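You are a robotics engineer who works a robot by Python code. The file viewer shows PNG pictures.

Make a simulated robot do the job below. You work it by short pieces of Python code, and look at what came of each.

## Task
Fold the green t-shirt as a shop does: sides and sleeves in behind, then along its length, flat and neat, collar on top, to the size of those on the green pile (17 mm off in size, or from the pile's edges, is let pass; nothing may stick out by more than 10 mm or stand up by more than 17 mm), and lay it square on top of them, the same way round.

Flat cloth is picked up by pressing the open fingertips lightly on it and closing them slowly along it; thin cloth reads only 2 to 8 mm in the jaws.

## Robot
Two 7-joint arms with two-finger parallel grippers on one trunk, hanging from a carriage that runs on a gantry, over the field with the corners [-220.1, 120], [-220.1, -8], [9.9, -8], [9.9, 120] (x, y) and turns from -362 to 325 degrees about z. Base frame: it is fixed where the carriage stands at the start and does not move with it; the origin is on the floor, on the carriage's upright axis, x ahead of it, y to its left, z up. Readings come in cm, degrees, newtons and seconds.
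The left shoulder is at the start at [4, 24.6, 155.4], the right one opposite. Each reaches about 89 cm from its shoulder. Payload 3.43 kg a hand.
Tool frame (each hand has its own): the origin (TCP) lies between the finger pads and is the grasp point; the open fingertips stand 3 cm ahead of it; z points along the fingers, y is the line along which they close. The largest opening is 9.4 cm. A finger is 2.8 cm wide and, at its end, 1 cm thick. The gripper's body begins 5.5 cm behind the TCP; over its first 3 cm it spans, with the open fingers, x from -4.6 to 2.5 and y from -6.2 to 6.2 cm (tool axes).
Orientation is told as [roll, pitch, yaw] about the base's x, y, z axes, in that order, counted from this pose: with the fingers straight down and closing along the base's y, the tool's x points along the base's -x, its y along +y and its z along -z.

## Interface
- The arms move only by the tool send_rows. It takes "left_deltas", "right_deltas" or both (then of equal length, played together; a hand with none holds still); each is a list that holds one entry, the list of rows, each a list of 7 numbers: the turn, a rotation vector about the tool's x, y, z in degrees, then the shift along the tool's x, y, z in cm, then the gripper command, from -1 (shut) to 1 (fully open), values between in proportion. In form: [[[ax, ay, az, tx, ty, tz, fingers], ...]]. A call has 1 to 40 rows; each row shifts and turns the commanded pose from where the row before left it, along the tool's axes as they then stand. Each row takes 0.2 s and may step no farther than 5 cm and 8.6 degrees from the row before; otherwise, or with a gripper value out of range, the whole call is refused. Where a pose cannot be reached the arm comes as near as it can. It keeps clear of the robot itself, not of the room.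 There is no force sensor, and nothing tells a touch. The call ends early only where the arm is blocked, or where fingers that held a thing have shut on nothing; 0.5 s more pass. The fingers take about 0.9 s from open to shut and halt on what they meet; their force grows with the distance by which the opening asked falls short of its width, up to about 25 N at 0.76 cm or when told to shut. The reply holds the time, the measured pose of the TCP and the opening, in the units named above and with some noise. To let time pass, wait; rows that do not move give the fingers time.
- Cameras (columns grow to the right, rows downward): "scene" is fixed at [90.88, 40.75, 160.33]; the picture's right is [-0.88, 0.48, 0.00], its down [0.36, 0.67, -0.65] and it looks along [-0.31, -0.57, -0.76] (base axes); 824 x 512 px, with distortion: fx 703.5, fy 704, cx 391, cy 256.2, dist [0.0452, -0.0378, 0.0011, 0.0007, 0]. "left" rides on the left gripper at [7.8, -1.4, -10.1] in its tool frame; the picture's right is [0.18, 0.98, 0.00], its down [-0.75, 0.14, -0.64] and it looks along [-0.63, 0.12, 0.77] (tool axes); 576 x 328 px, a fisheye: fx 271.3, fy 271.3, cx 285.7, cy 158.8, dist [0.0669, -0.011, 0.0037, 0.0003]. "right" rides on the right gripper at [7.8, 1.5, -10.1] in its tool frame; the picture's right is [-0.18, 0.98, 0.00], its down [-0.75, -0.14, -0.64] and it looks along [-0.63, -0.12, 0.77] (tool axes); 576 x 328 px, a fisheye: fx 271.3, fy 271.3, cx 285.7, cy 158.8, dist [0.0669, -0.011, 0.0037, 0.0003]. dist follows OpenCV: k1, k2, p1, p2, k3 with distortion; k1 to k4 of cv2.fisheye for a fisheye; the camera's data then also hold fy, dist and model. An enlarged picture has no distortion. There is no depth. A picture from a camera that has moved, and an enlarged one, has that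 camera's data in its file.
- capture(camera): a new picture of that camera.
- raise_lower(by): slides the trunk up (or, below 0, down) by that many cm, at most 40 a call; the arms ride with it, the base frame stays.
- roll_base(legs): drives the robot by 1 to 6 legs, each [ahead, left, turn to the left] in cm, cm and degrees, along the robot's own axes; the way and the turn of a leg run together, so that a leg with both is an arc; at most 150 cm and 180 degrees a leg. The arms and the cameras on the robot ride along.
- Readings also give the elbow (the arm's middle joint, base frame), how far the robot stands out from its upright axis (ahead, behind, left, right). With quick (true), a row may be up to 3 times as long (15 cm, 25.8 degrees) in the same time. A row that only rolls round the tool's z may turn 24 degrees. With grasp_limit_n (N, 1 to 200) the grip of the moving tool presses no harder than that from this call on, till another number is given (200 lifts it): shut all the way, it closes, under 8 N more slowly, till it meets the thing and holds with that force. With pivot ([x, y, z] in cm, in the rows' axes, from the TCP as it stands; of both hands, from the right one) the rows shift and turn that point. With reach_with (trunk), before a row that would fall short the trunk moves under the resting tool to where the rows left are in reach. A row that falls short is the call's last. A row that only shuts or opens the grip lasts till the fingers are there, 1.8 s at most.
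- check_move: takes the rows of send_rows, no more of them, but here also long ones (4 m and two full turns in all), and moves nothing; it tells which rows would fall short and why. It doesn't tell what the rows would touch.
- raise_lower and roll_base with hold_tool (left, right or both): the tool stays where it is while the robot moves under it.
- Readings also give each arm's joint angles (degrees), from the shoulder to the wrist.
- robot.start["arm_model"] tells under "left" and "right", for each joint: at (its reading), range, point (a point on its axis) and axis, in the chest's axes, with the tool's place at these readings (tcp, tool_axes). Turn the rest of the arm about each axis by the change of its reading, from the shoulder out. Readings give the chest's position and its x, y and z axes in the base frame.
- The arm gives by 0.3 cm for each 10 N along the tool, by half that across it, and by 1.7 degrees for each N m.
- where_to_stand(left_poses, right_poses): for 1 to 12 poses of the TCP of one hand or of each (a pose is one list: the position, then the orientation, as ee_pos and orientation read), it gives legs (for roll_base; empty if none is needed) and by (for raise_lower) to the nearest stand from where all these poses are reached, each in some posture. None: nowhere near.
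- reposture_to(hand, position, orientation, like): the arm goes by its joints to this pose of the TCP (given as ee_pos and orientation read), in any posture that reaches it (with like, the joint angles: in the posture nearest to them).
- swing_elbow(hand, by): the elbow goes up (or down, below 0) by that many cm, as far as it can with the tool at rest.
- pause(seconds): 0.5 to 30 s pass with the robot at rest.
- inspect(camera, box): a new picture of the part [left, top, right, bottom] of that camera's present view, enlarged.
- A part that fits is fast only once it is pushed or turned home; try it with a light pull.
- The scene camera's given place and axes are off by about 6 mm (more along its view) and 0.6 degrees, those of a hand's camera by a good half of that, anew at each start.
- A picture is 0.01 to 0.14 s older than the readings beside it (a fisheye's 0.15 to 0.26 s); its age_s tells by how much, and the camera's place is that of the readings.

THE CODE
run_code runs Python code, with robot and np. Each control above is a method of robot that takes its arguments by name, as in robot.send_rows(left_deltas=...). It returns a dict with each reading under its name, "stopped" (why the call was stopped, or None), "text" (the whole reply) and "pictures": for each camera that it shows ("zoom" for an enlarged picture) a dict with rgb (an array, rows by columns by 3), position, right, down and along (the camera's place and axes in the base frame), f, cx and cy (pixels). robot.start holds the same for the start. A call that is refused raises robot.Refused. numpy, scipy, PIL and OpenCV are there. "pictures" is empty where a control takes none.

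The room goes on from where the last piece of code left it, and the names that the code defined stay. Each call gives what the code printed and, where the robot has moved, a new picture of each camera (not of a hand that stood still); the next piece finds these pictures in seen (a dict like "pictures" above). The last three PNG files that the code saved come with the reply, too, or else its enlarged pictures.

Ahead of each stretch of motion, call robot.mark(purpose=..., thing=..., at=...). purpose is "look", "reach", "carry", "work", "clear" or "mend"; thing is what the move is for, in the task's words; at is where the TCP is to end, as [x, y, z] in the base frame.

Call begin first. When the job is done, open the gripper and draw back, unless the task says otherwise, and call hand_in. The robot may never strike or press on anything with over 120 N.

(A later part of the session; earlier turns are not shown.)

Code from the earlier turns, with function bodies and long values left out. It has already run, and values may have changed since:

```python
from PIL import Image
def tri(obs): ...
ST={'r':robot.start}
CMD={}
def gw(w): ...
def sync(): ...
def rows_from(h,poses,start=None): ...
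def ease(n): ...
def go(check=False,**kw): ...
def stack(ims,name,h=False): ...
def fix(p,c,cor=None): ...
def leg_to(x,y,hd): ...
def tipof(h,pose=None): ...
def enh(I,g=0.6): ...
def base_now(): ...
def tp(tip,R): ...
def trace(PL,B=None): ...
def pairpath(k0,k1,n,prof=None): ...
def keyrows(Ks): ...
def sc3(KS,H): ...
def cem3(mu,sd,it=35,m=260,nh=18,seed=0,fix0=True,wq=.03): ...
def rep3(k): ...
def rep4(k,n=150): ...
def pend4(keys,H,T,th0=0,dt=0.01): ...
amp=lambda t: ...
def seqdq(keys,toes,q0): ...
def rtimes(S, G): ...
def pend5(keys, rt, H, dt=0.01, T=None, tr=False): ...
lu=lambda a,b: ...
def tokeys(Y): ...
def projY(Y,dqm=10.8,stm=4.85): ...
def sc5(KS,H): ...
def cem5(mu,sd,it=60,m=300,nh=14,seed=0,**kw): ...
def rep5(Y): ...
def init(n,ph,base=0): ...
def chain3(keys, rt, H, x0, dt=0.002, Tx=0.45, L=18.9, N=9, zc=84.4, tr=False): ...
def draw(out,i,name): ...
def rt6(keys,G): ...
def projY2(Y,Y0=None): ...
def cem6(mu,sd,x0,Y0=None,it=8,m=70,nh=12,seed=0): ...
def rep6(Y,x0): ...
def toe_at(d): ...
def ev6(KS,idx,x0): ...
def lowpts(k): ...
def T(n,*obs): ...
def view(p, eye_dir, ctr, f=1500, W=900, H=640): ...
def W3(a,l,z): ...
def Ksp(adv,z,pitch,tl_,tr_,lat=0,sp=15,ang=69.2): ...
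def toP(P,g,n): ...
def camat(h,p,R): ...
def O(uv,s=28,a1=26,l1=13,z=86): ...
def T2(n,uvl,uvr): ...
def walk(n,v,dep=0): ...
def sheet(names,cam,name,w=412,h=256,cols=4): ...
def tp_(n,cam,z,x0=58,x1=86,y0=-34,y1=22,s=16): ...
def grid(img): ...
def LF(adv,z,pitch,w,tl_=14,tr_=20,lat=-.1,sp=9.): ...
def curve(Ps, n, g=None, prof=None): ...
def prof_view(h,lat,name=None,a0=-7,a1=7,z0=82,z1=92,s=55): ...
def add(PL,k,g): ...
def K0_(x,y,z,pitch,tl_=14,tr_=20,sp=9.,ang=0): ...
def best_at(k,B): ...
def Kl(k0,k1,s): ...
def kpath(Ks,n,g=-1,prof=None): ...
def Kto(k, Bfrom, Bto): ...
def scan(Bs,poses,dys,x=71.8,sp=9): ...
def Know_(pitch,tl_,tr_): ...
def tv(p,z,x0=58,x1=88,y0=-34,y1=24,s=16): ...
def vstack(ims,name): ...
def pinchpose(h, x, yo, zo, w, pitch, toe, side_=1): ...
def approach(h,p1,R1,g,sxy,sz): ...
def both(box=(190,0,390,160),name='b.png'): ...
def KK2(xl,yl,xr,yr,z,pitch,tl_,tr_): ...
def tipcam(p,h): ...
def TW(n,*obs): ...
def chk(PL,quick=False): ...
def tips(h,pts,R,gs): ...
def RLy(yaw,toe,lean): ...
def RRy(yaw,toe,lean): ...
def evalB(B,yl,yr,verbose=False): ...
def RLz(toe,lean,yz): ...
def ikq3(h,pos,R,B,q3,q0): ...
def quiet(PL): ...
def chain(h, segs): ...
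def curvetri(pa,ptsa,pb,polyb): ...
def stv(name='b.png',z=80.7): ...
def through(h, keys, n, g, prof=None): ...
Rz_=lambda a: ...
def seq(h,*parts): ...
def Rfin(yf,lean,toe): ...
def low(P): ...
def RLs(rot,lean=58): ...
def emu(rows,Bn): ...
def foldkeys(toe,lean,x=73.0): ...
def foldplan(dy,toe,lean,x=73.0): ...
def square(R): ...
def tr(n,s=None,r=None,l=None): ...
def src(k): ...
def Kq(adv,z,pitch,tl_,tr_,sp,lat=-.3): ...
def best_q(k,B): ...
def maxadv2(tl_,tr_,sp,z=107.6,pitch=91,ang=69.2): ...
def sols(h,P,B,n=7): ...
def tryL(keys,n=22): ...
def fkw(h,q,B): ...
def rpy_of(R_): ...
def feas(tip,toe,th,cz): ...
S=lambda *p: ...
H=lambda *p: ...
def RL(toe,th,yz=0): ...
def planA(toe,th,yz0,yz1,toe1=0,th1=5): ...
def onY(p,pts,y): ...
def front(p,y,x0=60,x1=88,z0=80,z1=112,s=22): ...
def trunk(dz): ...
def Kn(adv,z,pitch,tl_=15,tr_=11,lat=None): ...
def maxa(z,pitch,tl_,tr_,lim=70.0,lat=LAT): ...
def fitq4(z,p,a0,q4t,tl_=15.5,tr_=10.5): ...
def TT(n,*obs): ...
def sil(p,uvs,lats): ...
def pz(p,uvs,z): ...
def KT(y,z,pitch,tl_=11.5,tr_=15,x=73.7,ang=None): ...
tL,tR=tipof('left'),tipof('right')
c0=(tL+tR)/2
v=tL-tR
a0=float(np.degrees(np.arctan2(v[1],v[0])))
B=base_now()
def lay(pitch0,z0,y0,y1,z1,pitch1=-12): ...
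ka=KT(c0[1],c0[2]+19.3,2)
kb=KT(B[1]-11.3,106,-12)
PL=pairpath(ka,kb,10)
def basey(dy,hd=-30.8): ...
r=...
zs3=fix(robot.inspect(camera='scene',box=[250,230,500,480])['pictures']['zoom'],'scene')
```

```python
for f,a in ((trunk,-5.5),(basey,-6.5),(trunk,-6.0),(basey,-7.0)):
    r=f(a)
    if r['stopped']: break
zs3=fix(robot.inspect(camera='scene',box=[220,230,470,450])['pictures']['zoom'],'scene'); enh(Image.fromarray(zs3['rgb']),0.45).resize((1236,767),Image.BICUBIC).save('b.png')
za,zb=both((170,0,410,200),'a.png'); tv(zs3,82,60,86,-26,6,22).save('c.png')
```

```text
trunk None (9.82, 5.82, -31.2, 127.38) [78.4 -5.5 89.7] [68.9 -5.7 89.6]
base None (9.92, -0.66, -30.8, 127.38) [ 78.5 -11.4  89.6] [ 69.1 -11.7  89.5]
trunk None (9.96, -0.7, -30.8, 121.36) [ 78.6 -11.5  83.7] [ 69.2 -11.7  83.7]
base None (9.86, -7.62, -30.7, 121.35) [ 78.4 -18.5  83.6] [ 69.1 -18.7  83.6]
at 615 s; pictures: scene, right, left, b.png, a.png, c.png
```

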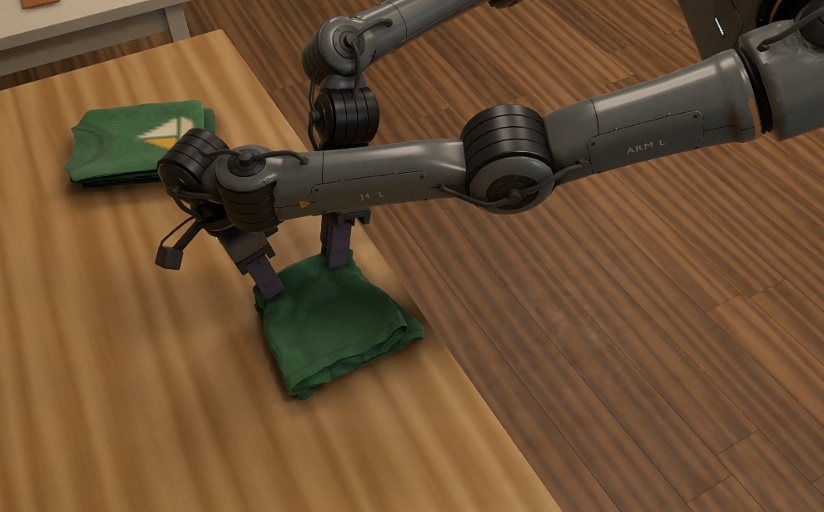

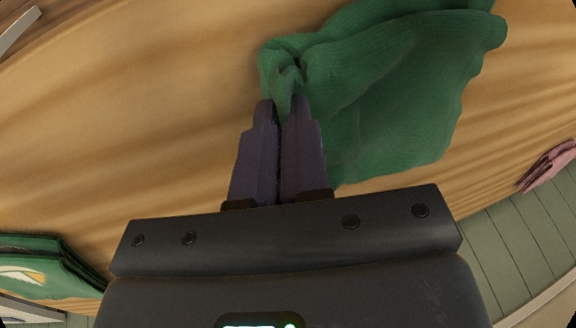

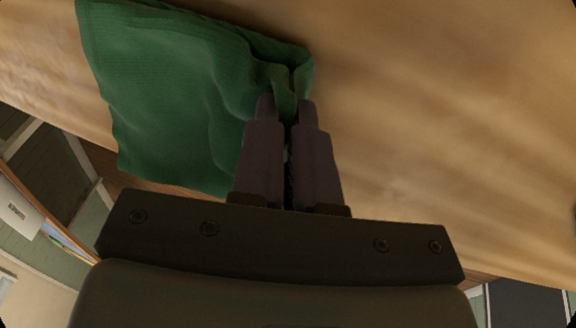

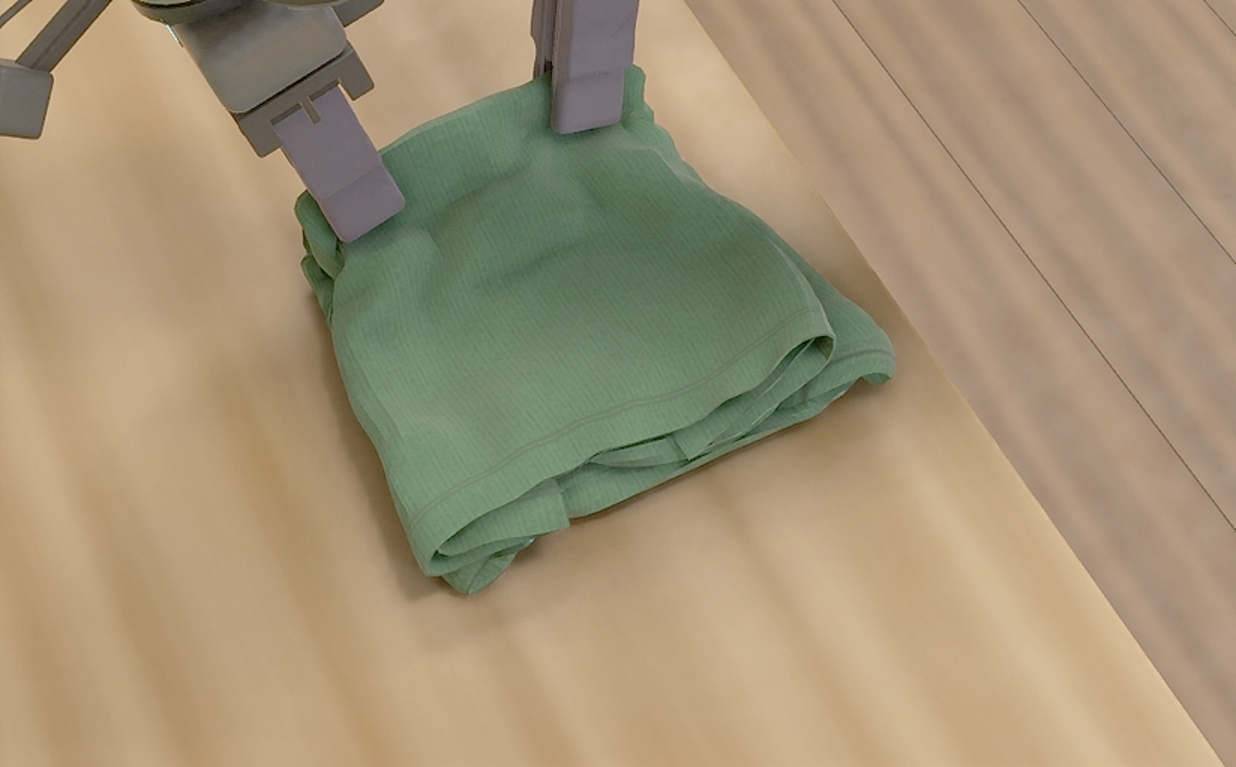

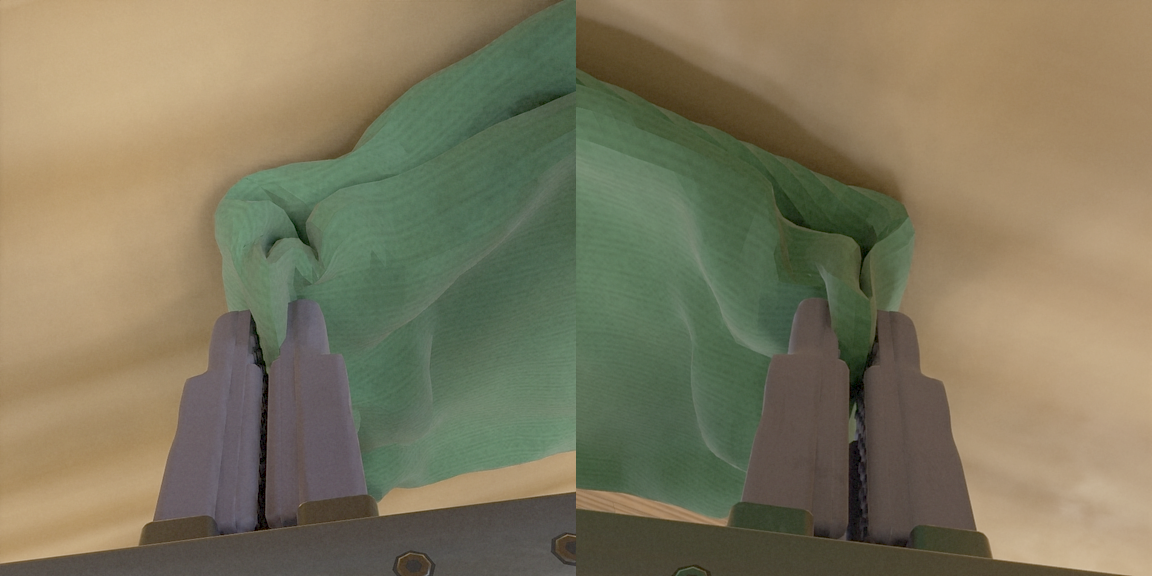

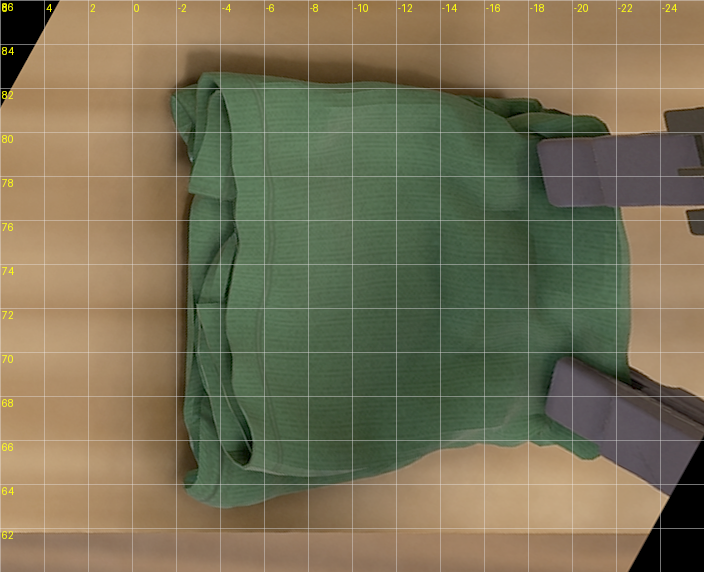

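```python
PL={}
for h in ('left','right'):
    p,R_=CMD[h]; U=np.array([0,0,1.])
    PL[h]=[(p+z*U,R_,g) for z,g in ((-.4,-1),(-.8,-1),(-.8,gw(1.8)),(-.4,gw(3.0)),(0.2,gw(4.0)),(0.8,gw(4.3)))]
if chk(PL):
    r=go(**PL); r=trunk(6.5)
    zs3=fix(robot.inspect(camera='scene',box=[240,255,440,410])['pictures']['zoom'],'scene'); enh(Image.fromarray(zs3['rgb']),0.45).resize((1236,767),Image.BICUBIC).save('b.png')
    pl=fix(robot.capture(camera='left')['pictures']['left'],'left'); pr_=fix(robot.capture(camera='right')['pictures']['right'],'right')
    stack([tv(zs3,82.5,60,86,-26,6,22),tv(pl,82,60,86,-26,6,22)],'a.png',True)
```

```text
every row is in reach {'left': (0.6, 0.0), 'right': (0.6, 0.0)}
t 621.2 stopped None chest [9.86, -7.68, 121.35] base [10.21, -7.76, -30.7]
  left [79.08, -19.17, 87.26] [-12.4, -11.1, -175.7] w 4.29 q [62.0, 1.5, 5.6, 28.3, -29.8, -108.5, -119.8]
  right [68.28, -19.44, 87.22] [12.1, -14.7, -1.4] w 4.32 q [69.6, -22.7, -53.4, 25.4, -68.7, -36.6, 86.3]
  err left [ 0.03 -0.1  -0.01]
  err right [-0.02 -0.09  0.01]
trunk None (9.83, -7.67, -30.7, 127.79) [ 78.4 -18.6  90.8] [ 69.  -18.8  90.8]
at 623 s; pictures: scene, right, left, b.png, a.png
```

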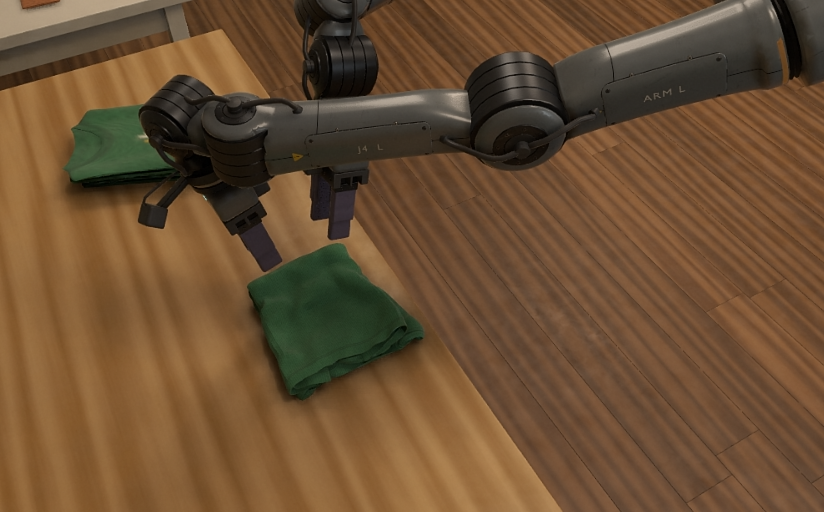

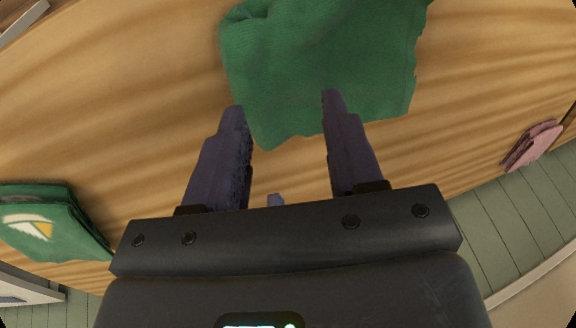

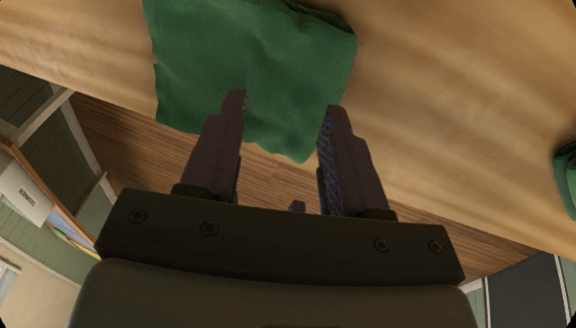

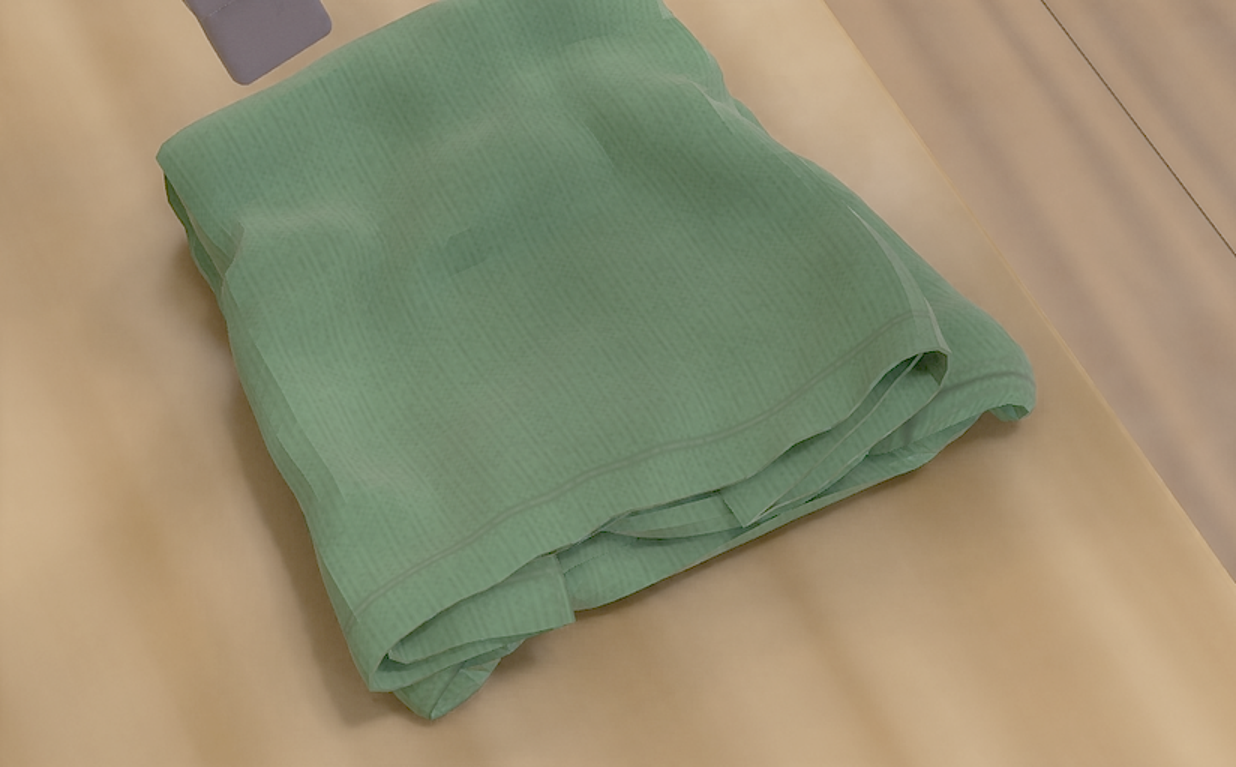

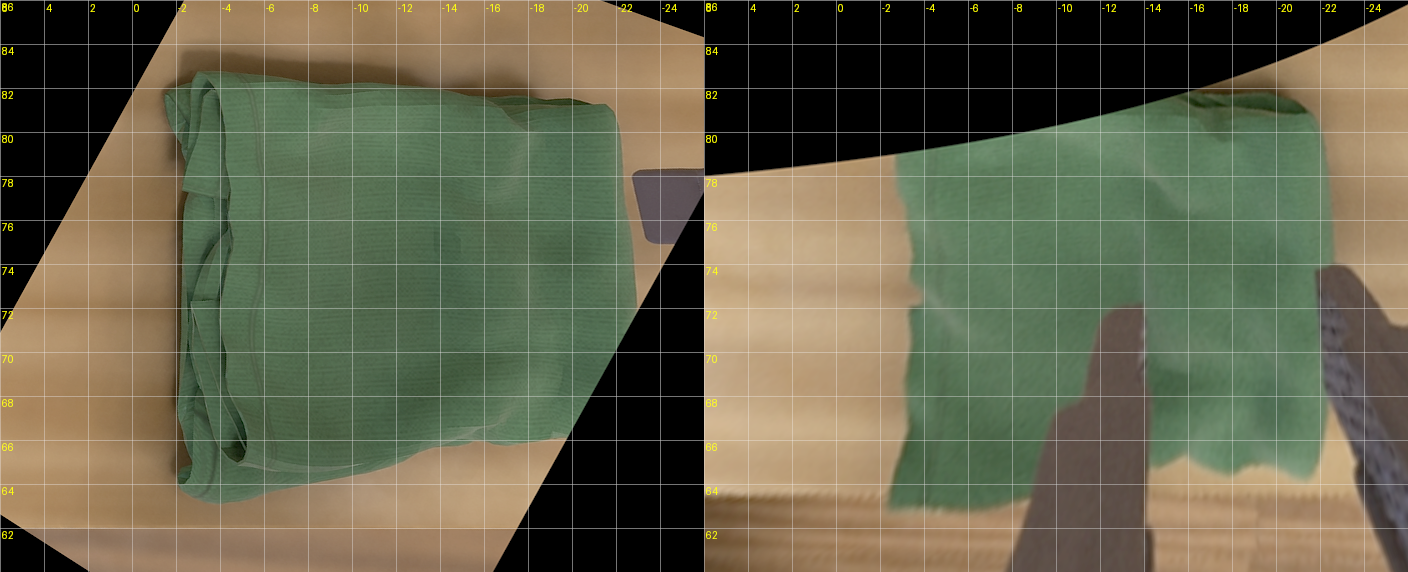

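```python
ZS0=zs3
robot.mark(purpose='mend',thing='green t-shirt (hem corners, to open it and narrow the flaps)',at=[80.8,-5.8,85.4])
r=basey(16.7,-30.5)
RLh=RL(2,0,88); RRh=RRy(90,-12,0)
PL={'left':through('left',[((79.8,-4.3,89.8),RL(6,5,45)),((80.9,-5.6,88.0),RLh)],16,gw(4.2)),'right':through('right',[((67.6,-4.5,89.8),RRy(45,-14,5)),((66.3,-6.2,88.0),RRh)],16,gw(4.2))}
if not r['stopped'] and chk(PL):
    _=trace(PL); r=go(**PL)
    zl=fix(robot.inspect(camera='left',box=[100,0,380,200])['pictures']['zoom'],'left'); enh(Image.fromarray(zl['rgb']),.45).resize((1152,1152),Image.BICUBIC).save('c.png')
    zr2=fix(robot.inspect(camera='right',box=[150,0,430,220])['pictures']['zoom'],'right'); enh(Image.fromarray(zr2['rgb']),.45).resize((1152,1152),Image.BICUBIC).save('b.png')
```

```text
base None (9.75, 9.06, -30.6, 127.79) [78.3 -1.7 90.9] [69.  -2.  90.9]
every row is in reach {'left': (0.4, 6.6), 'right': (0.4, 6.8)}
[(2.9, 0.13), (3.2, 0.11), (3.4, 0.05), (2.8, 0), (3.4, 0), (2.0, 0), (2.4, 0), (2.4, 0), (1.8, 0), (1.8, 0), (1.7, 0), (1.1, 0), (1.2, 0), (1.0, 0), (1.0, 0), (1.1, 0)]
{'left': array([ 54.,  -1.,  -1.,  41.,   9., -96., -69.]), 'right': array([ 73., -20., -76.,  31., -73., -29.,  12.])}
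t 628.9 stopped None chest [9.75, 9.11, 127.79] base [9.45, 9.33, -30.6]
  left [81.0, -5.6, 91.0] [-2.2, -0.1, -92.0] w 4.29 q [54.0, -1.2, -0.3, 40.3, 6.1, -96.2, -66.3]
  right [65.69, -6.26, 90.95] [-11.8, 0.0, 89.9] w 4.32 q [74.1, -20.7, -79.0, 30.7, -72.8, -25.1, 13.6]
  err left [-0.  0.  0.]
  err right [ 0.01 -0.06  0.02]
at 629 s; pictures: scene, right, left, c.png, b.png
```

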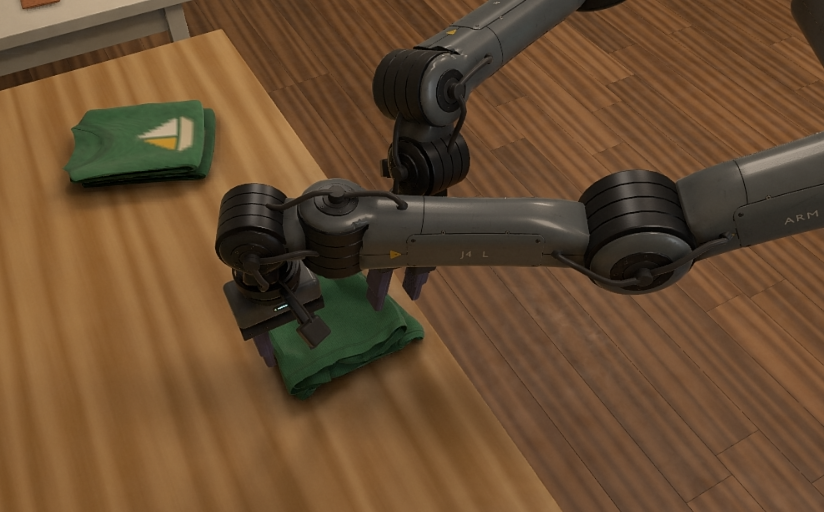

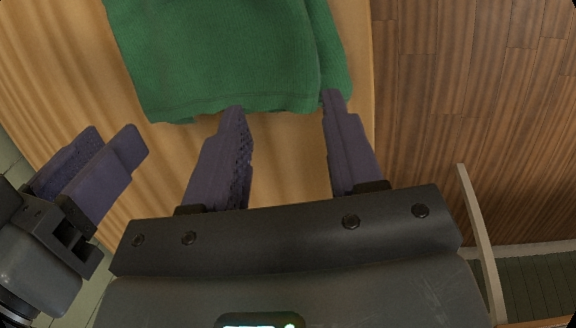

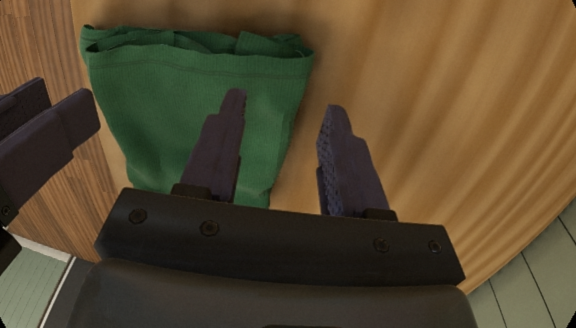

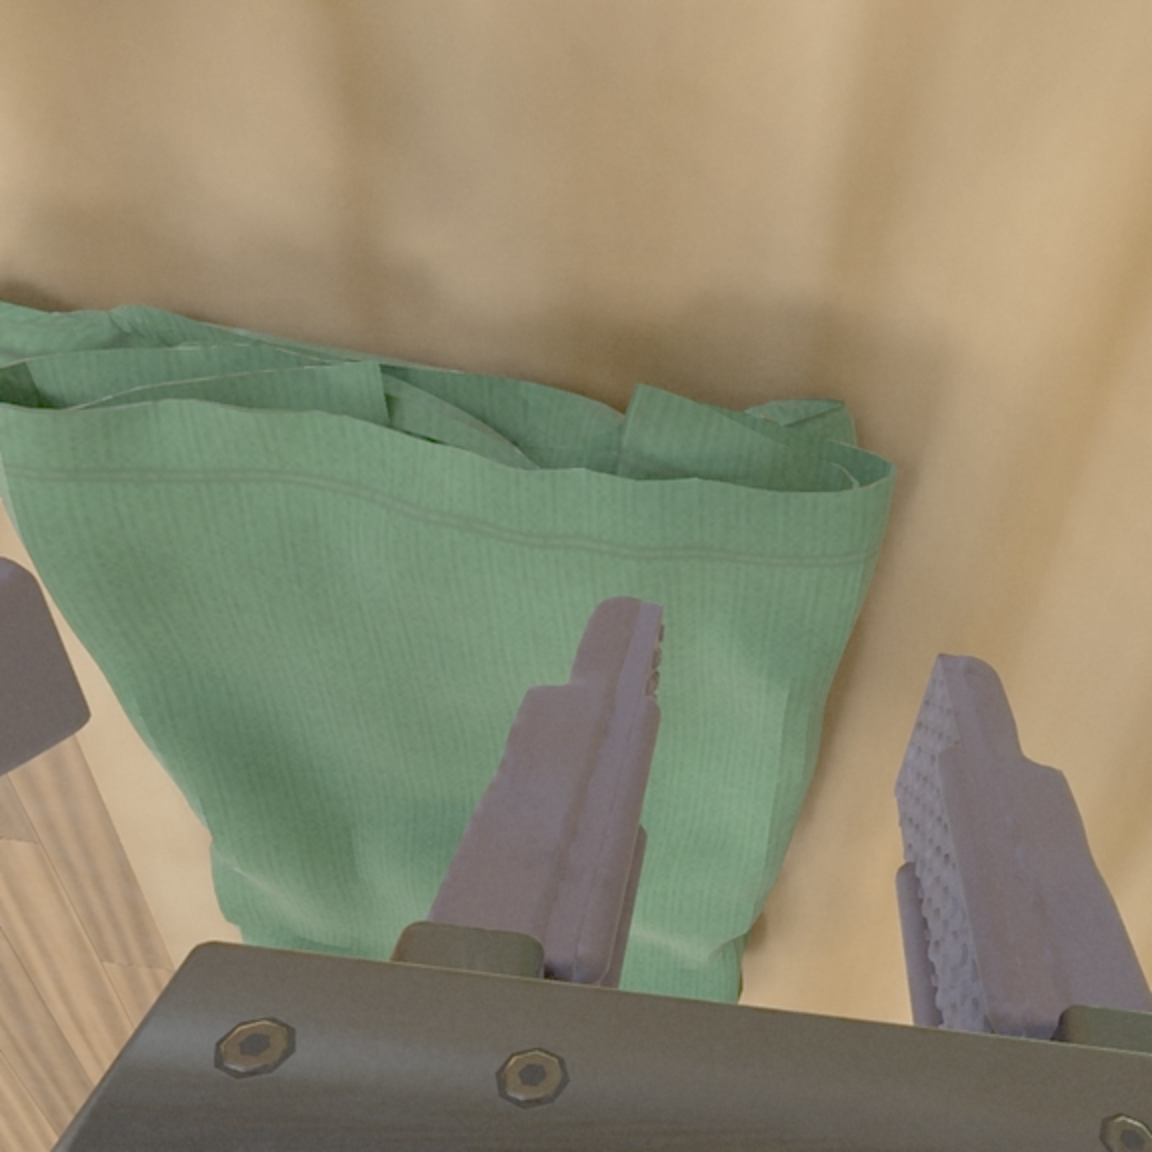

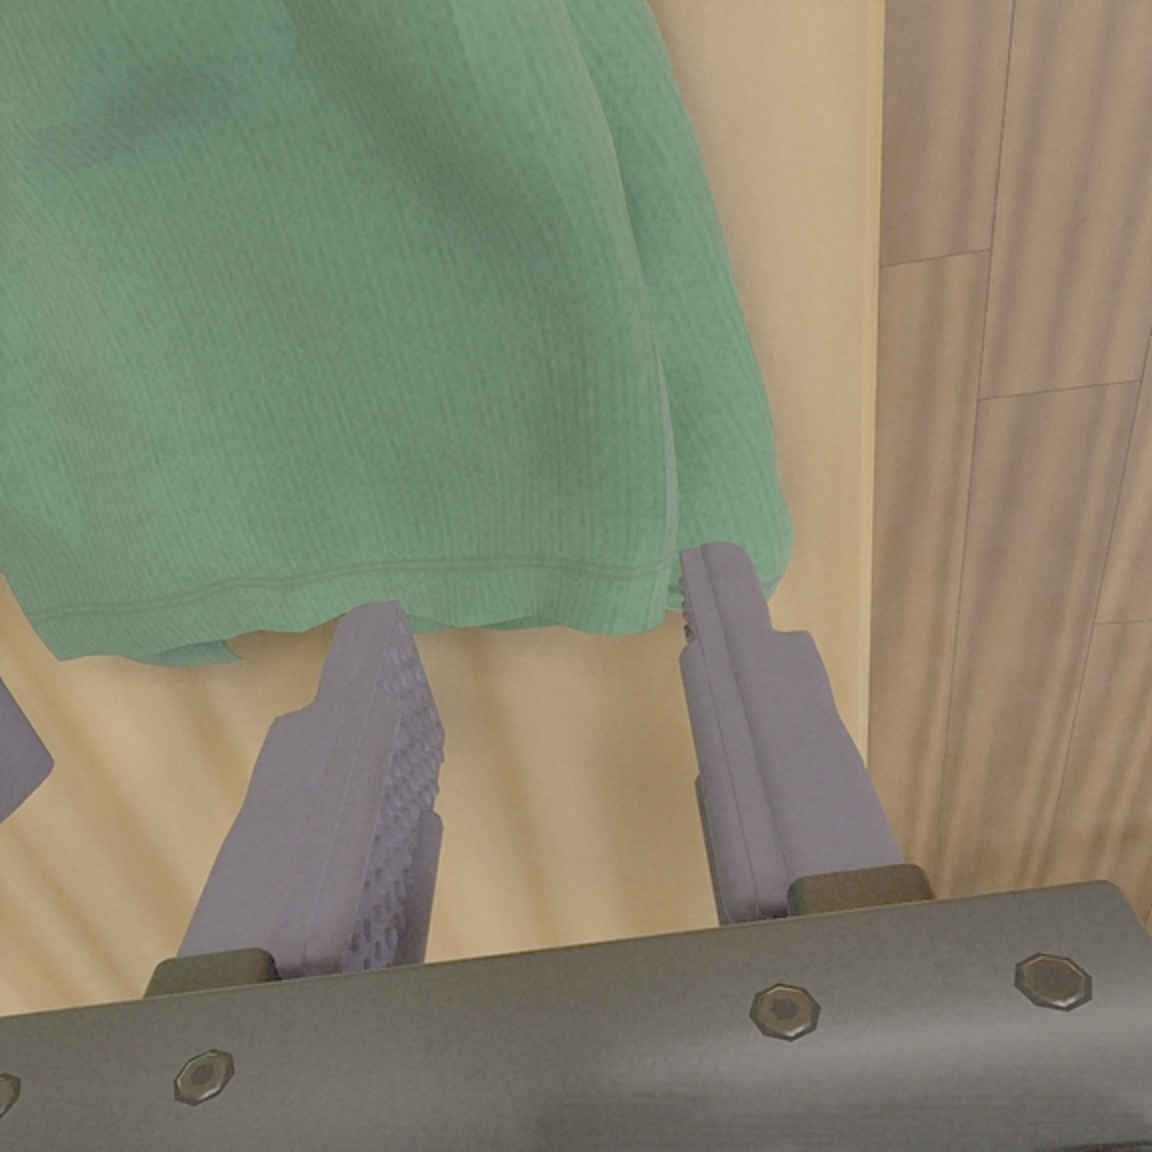

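```python
zl2=fix(robot.inspect(camera='left',box=[60,0,200,110])['pictures']['zoom'],'left'); enh(Image.fromarray(zl2['rgb']),.42).resize((1152,1152),Image.BICUBIC).save('c.png')
print('far fold',tri([(ZS0,S(368,685)),(zl,H(895,468))]),tri([(zr2,H(60,660)),(zl,H(893,470))]))
print('far back fold',tri([(ZS0,S(389,655)),(zl,H(858,485))]))
print('far flap corner',tri([(ZS0,S(574,622)),(zl,H(638,384))]),tri([(zr2,H(243,663)),(zl,H(638,384))]))
print('near flap corner',tri([(ZS0,S(746,526)),(zl,H(379,363))]))
print('far shoulder',tri([(ZS0,S(433,718)),(zl,H(845,402))]))
hemS=[S(*p) for p in [(372,680),(385,652),(420,628),(460,600),(500,583),(535,558),(590,540),(610,518),(660,503),(720,488),(748,480),(790,446),(848,416),(880,378),(920,353),(948,351)]]
curvetri(zl,[H(*p) for p in [(860,487),(790,491),(695,478),(582,468),(450,447),(320,411),(200,399),(70,408)]],ZS0,hemS)
print('near fold (right cam)'); curvetri(zr2,[H(*p) for p in [(660,628),(668,600),(678,500),(660,350)]],ZS0,[S(*p) for p in [(945,385),(950,350),(930,305),(900,262),(855,205)]])
print('near collar fold'); curvetri(zr2,[H(*p) for p in [(792,540),(765,380),(710,190)]],ZS0,[S(*p) for p in [(1030,412),(1036,385),(1020,350),(985,313),(940,280),(880,225),(830,178)]])
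```

```text
far fold (array([82.68, -3.41, 82.05]), [0.03, 0.03]) (array([82.61, -3.31, 82.65]), [0.01, 0.01])
far back fold (array([81.94, -3.72, 82.47]), [0.06, 0.06])
far flap corner (array([77.22, -2.84, 81.42]), [0.04, 0.04]) (array([77.34, -2.61, 82.15]), [0.06, 0.06])
near flap corner (array([71.89, -3.37, 81.17]), [0.02, 0.02])
far shoulder (array([81.46, -2.7 , 80.37]), [0.1, 0.1])
[430.  243.5] [82.12 -4.15 81.38] [0.0, 0.0] [252. 444.]
[395.  245.5] [80.62 -4.16 82.32] [0.01, 0.01] [286. 415.]
[347.5 239. ] [78.69 -4.09 82.7 ] [0.0, 0.0] [331. 390.]
[291. 234.] [76.33 -4.4  82.32] [0.01, 0.01] [383. 363.]
[225.  223.5] [73.62 -4.43 82.29] [0.0, 0.0] [445. 334.]
[160.  205.5] [71.   -4.19 82.15] [0.01, 0.01] [507. 314.]
[100.  199.5] [69.   -4.13 82.81] [0.0, 0.0] [551. 285.]
[ 35. 204.] [66.84 -4.49 83.43] [0.01, 0.01] [595. 247.]
near fold (right cam)
[330. 314.] [65.39 -3.94 83.97] [0.0, 0.0] [633. 235.]
[334. 300.] [65.19 -4.43 83.67] [0.0, 0.0] [631. 228.]
[339. 250.] [64.81 -6.41 83.19] [0.0, 0.0] [615. 196.]
[330. 175.] [64.85 -9.24 83.  ] [0.0, 0.0] [581. 150.]
near collar fold
[396. 270.] [62.72 -3.82 80.17] [0.0, 0.0] [689. 263.]
[382.5 190. ] [63.13 -7.73 80.71] [0.0, 0.0] [634. 192.]
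[355.  95.] [ 63.95 -11.26  80.71] [0.0, 0.0] [577. 141.]
at 629 s; pictures: c.png
```

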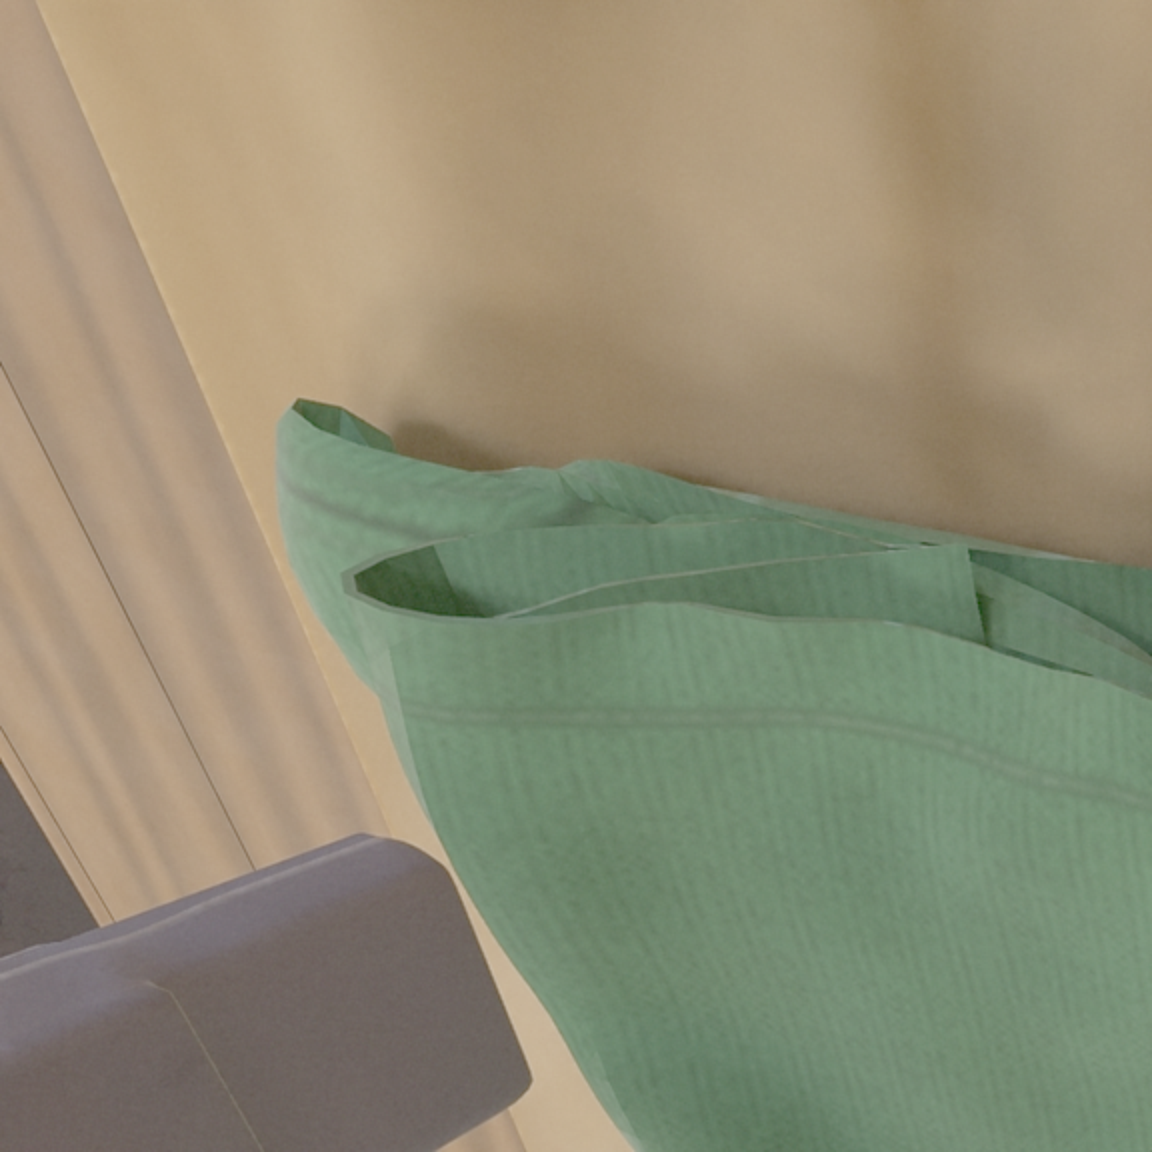

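```python
cL=np.array((81.1,-5.5,81.95)); cR=np.array((66.6,-6.1,82.3)); RLh=RL(2,0,88); RRh=RRy(92,-10,0)
PL={'left':through('left',[(cL,RLh)],9,gw(4.1)),'right':through('right',[(cR,RRh)],9,gw(4.2))}
for h,c,R_,sg in (('left',cL,RLh,1),('right',cR,RRh,-1)):
    PL[h]+=[tp(c+[sg*dx,0,dz],R_)+(g,) for dx,dz,g in ((0,0,gw(4.1)),(.05,0,gw(3.3)),(.1,0,gw(2.5)),(.15,0.03,gw(1.8)),(.2,.1,-1),(.2,.25,-1),(.2,.6,-1))]
if chk(PL):
    r=go(**PL)
    za,zb=both((190,10,390,180),'a.png')
    zs3=fix(robot.inspect(camera='scene',box=[260,290,450,420])['pictures']['zoom'],'scene'); enh(Image.fromarray(zs3['rgb']),0.45).resize((1236,767),Image.BICUBIC).save('b.png')
```

```text
every row is in reach {'left': (0.9, 0.0), 'right': (0.8, 0.4)}
t 639.4 stopped None chest [9.75, 9.12, 127.78] base [9.45, 9.33, -30.6]
  left [81.3, -5.4, 85.51] [-2.1, -0.3, -92.0] w 0.39 q [56.9, -1.1, 1.3, 26.3, 4.4, -84.9, -65.7]
  right [66.0, -6.09, 85.91] [-10.4, 0.4, 91.8] w 0.42 q [59.6, -22.6, -46.4, 24.8, -56.9, -57.7, -21.7]
  err left [-0.1   0.1  -0.04]
  err right [0.12 0.01 0.06]
at 640 s; pictures: scene, right, left, a.png, b.png
```

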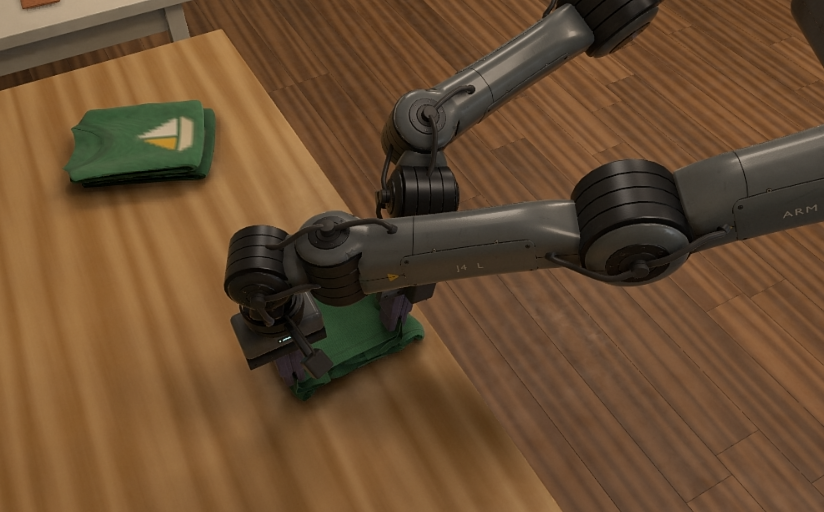

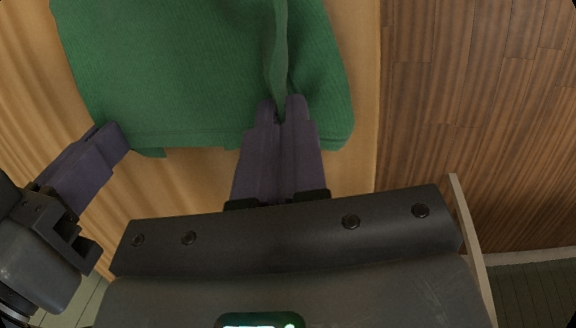

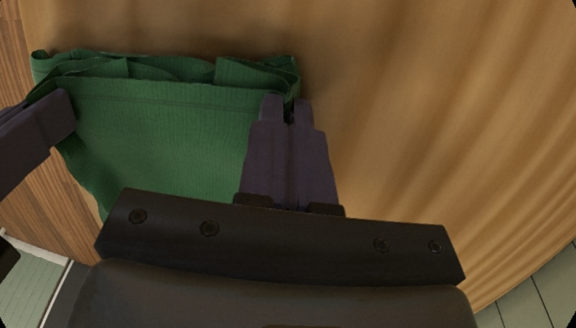

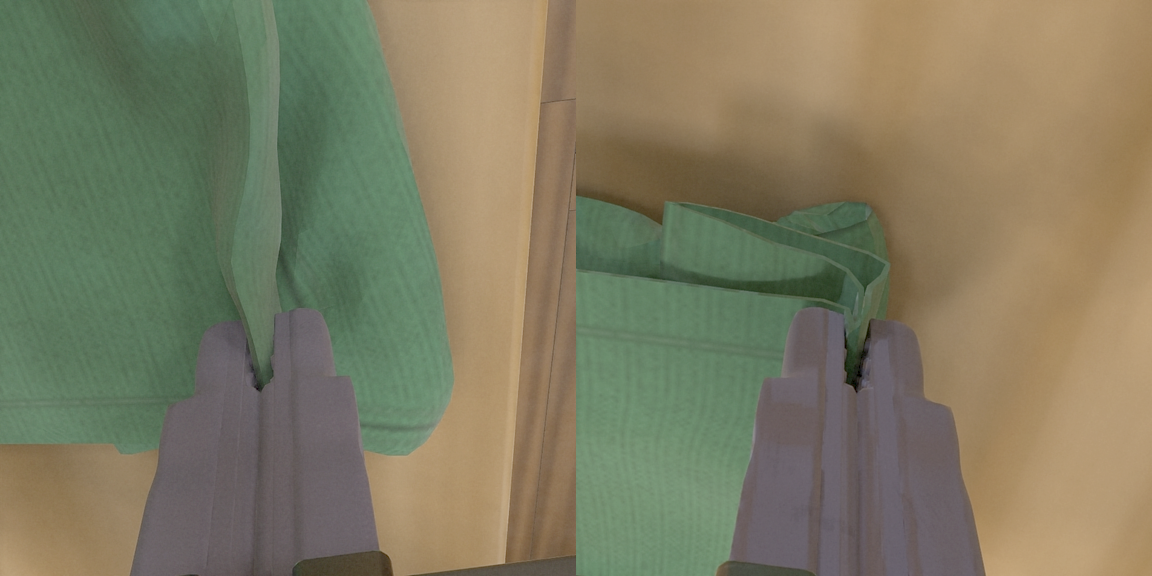

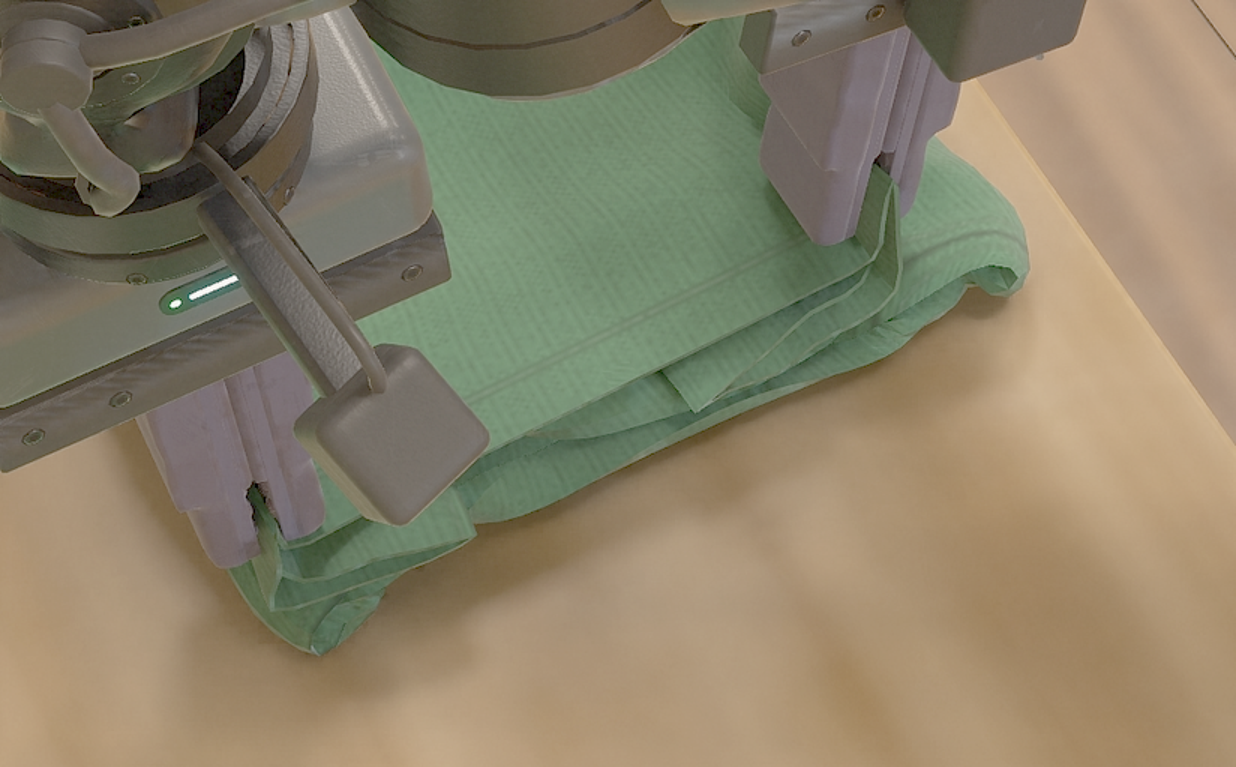

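```python
PL={h:through(h,[(tipof(h)+[0,-1.0,2.2],CMD[h][1]),(tipof(h)+[0,-3.2,3.6],CMD[h][1])],7,-1) for h in ('left','right')}
robot.mark(purpose='mend',thing='green t-shirt (roll the hem back off the sleeves)',at=[81.3,-18.5,88.0])
if chk(PL):
    r=go(**PL); r=basey(-6.5,-30.6)
    za,zb=both((130,0,430,200),'a.png')
    zs3=fix(robot.inspect(camera='scene',box=[230,240,450,420])['pictures']['zoom'],'scene'); enh(Image.fromarray(zs3['rgb']),0.45).resize((1236,767),Image.BICUBIC).save('b.png')
```

```text
every row is in reach {'left': (1.0, 0.0), 'right': (1.0, 0.0)}
t 641.4 stopped None chest [9.73, 9.12, 127.78] base [9.44, 9.33, -30.6]
  left [81.24, -8.58, 89.13] [-2.1, -0.3, -92.1] w 0.39 q [63.5, -3.1, 0.4, 19.7, 4.3, -84.9, -63.2]
  right [65.91, -9.32, 89.51] [-10.4, 0.4, 91.9] w 0.42 q [61.5, -18.9, -42.6, 30.0, -66.9, -60.4, -15.8]
  err left [-0.16  0.12 -0.02]
  err right [ 0.03 -0.02  0.06]
base None (9.93, 2.64, -30.6, 127.78) [ 81.4 -15.1  86.2] [ 66.7 -15.8  86.5]
at 643 s; pictures: scene, right, left, a.png, b.png
```

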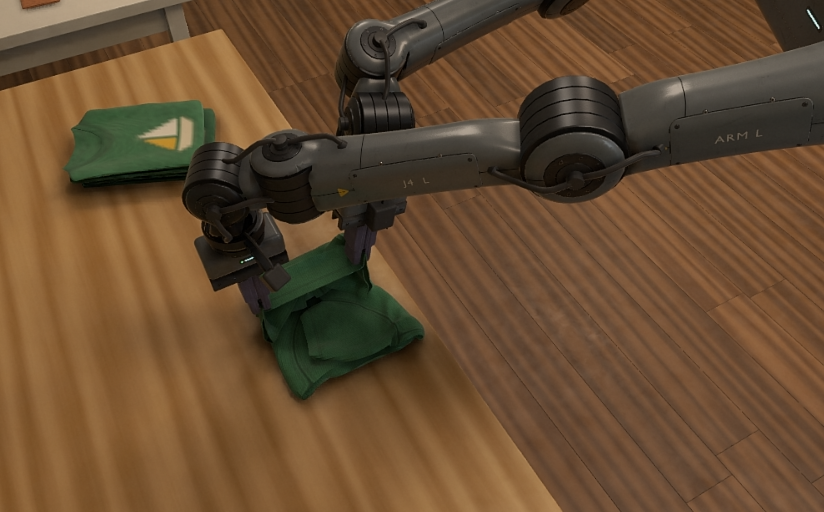

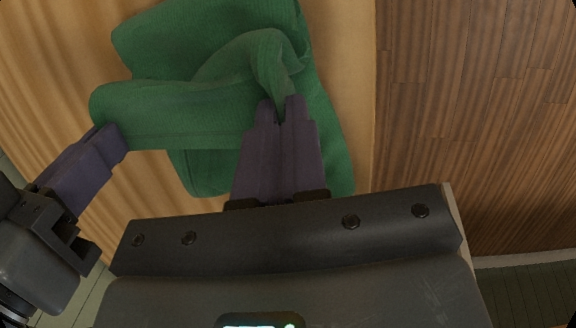

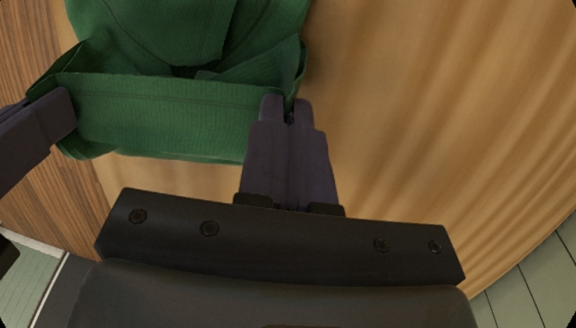

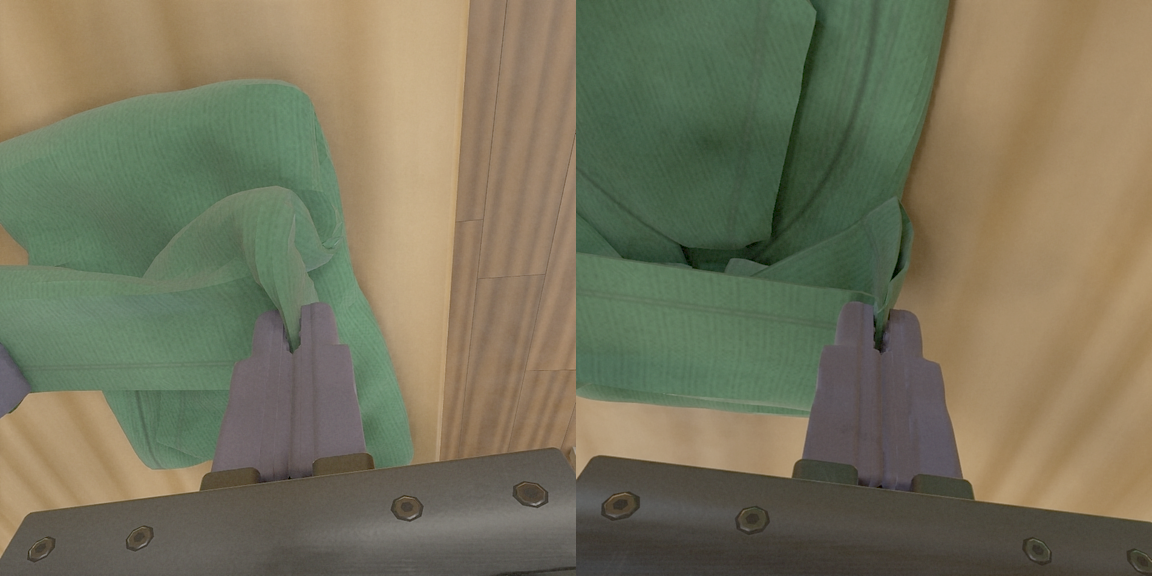

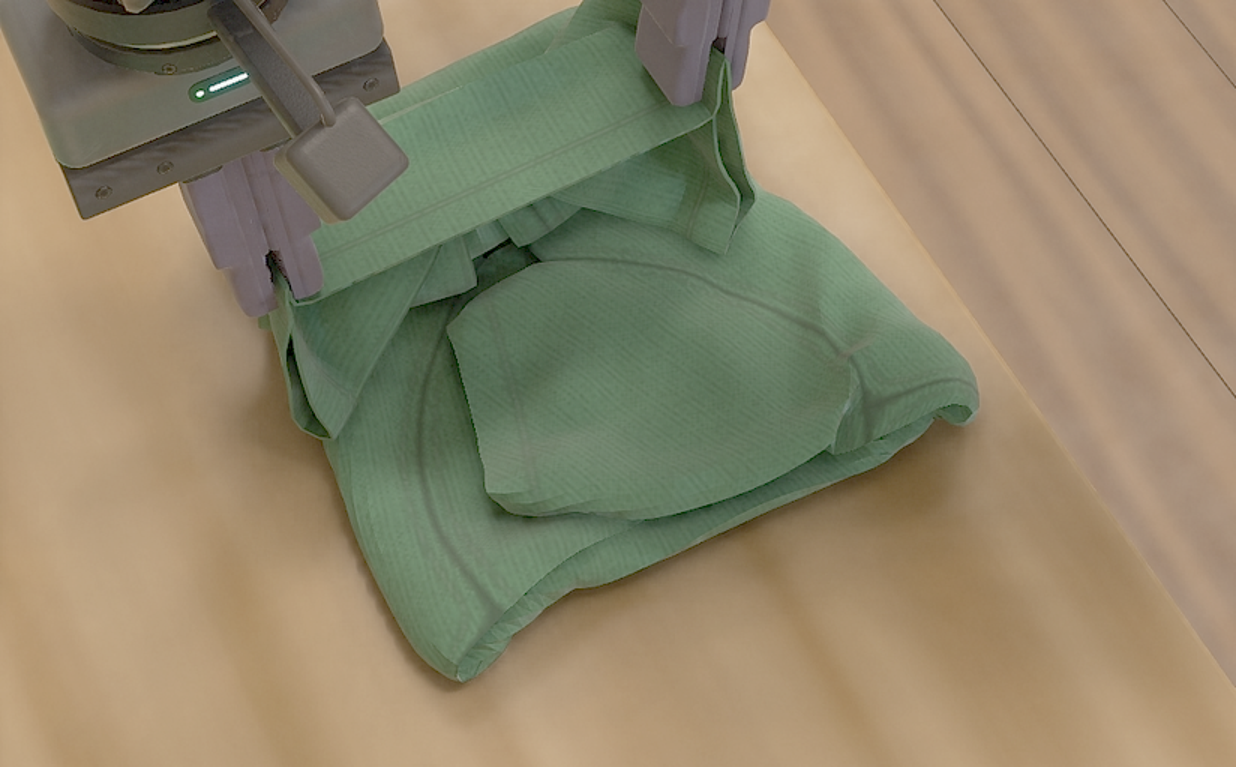

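```python
tv(zs3,81.5,60,86,-22,4,26).save('c.png')
r=basey(-3.3,-30.6)
tL=tipof('left'); RLh=CMD['left'][1]; t1=tL+[-.2,0,-1.6]
rows=seq('left',lambda:through('left',[(t1,RLh)],4,-1),lambda:[tp(t1+d,RLh)+(gw(w),) for d,w in (([0,0,0],1.8),([.3,0,.3],3.0),([.6,0,1.2],3.2))],
   lambda:through('left',[((81.3,-17.0,88.3),RLh),((79.3,-12.5,88.6),RL(4,0,88)),((77.6,-8.5,86.6),RL(6,0,88))],12,gw(3.4)))
if not r['stopped'] and chk({'left':rows}):
    _=trace({'left':rows}); r=go(left=rows)
    zl=fix(robot.inspect(camera='left',box=[130,0,400,200])['pictures']['zoom'],'left'); enh(Image.fromarray(zl['rgb']),.45).resize((1152,1152),Image.BICUBIC).save('a.png')
    zs4=fix(robot.inspect(camera='scene',box=[230,240,450,420])['pictures']['zoom'],'scene'); enh(Image.fromarray(zs4['rgb']),0.45).resize((1236,767),Image.BICUBIC).save('b.png')
```

```text
base None (9.86, -0.58, -30.7, 127.78) [ 81.2 -18.3  86.2] [ 66.7 -19.   86.5]
left hand would fall short: row 6 (row 6: the arm is stretched; short by 0.4 cm and 0.0 degrees; another posture of the arm reaches the last pose; with reach_with the robot looks for a place from which the rows are in reach) {'left': (1.4, 0.6)}
at 644 s; pictures: scene, right, left, c.png
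```

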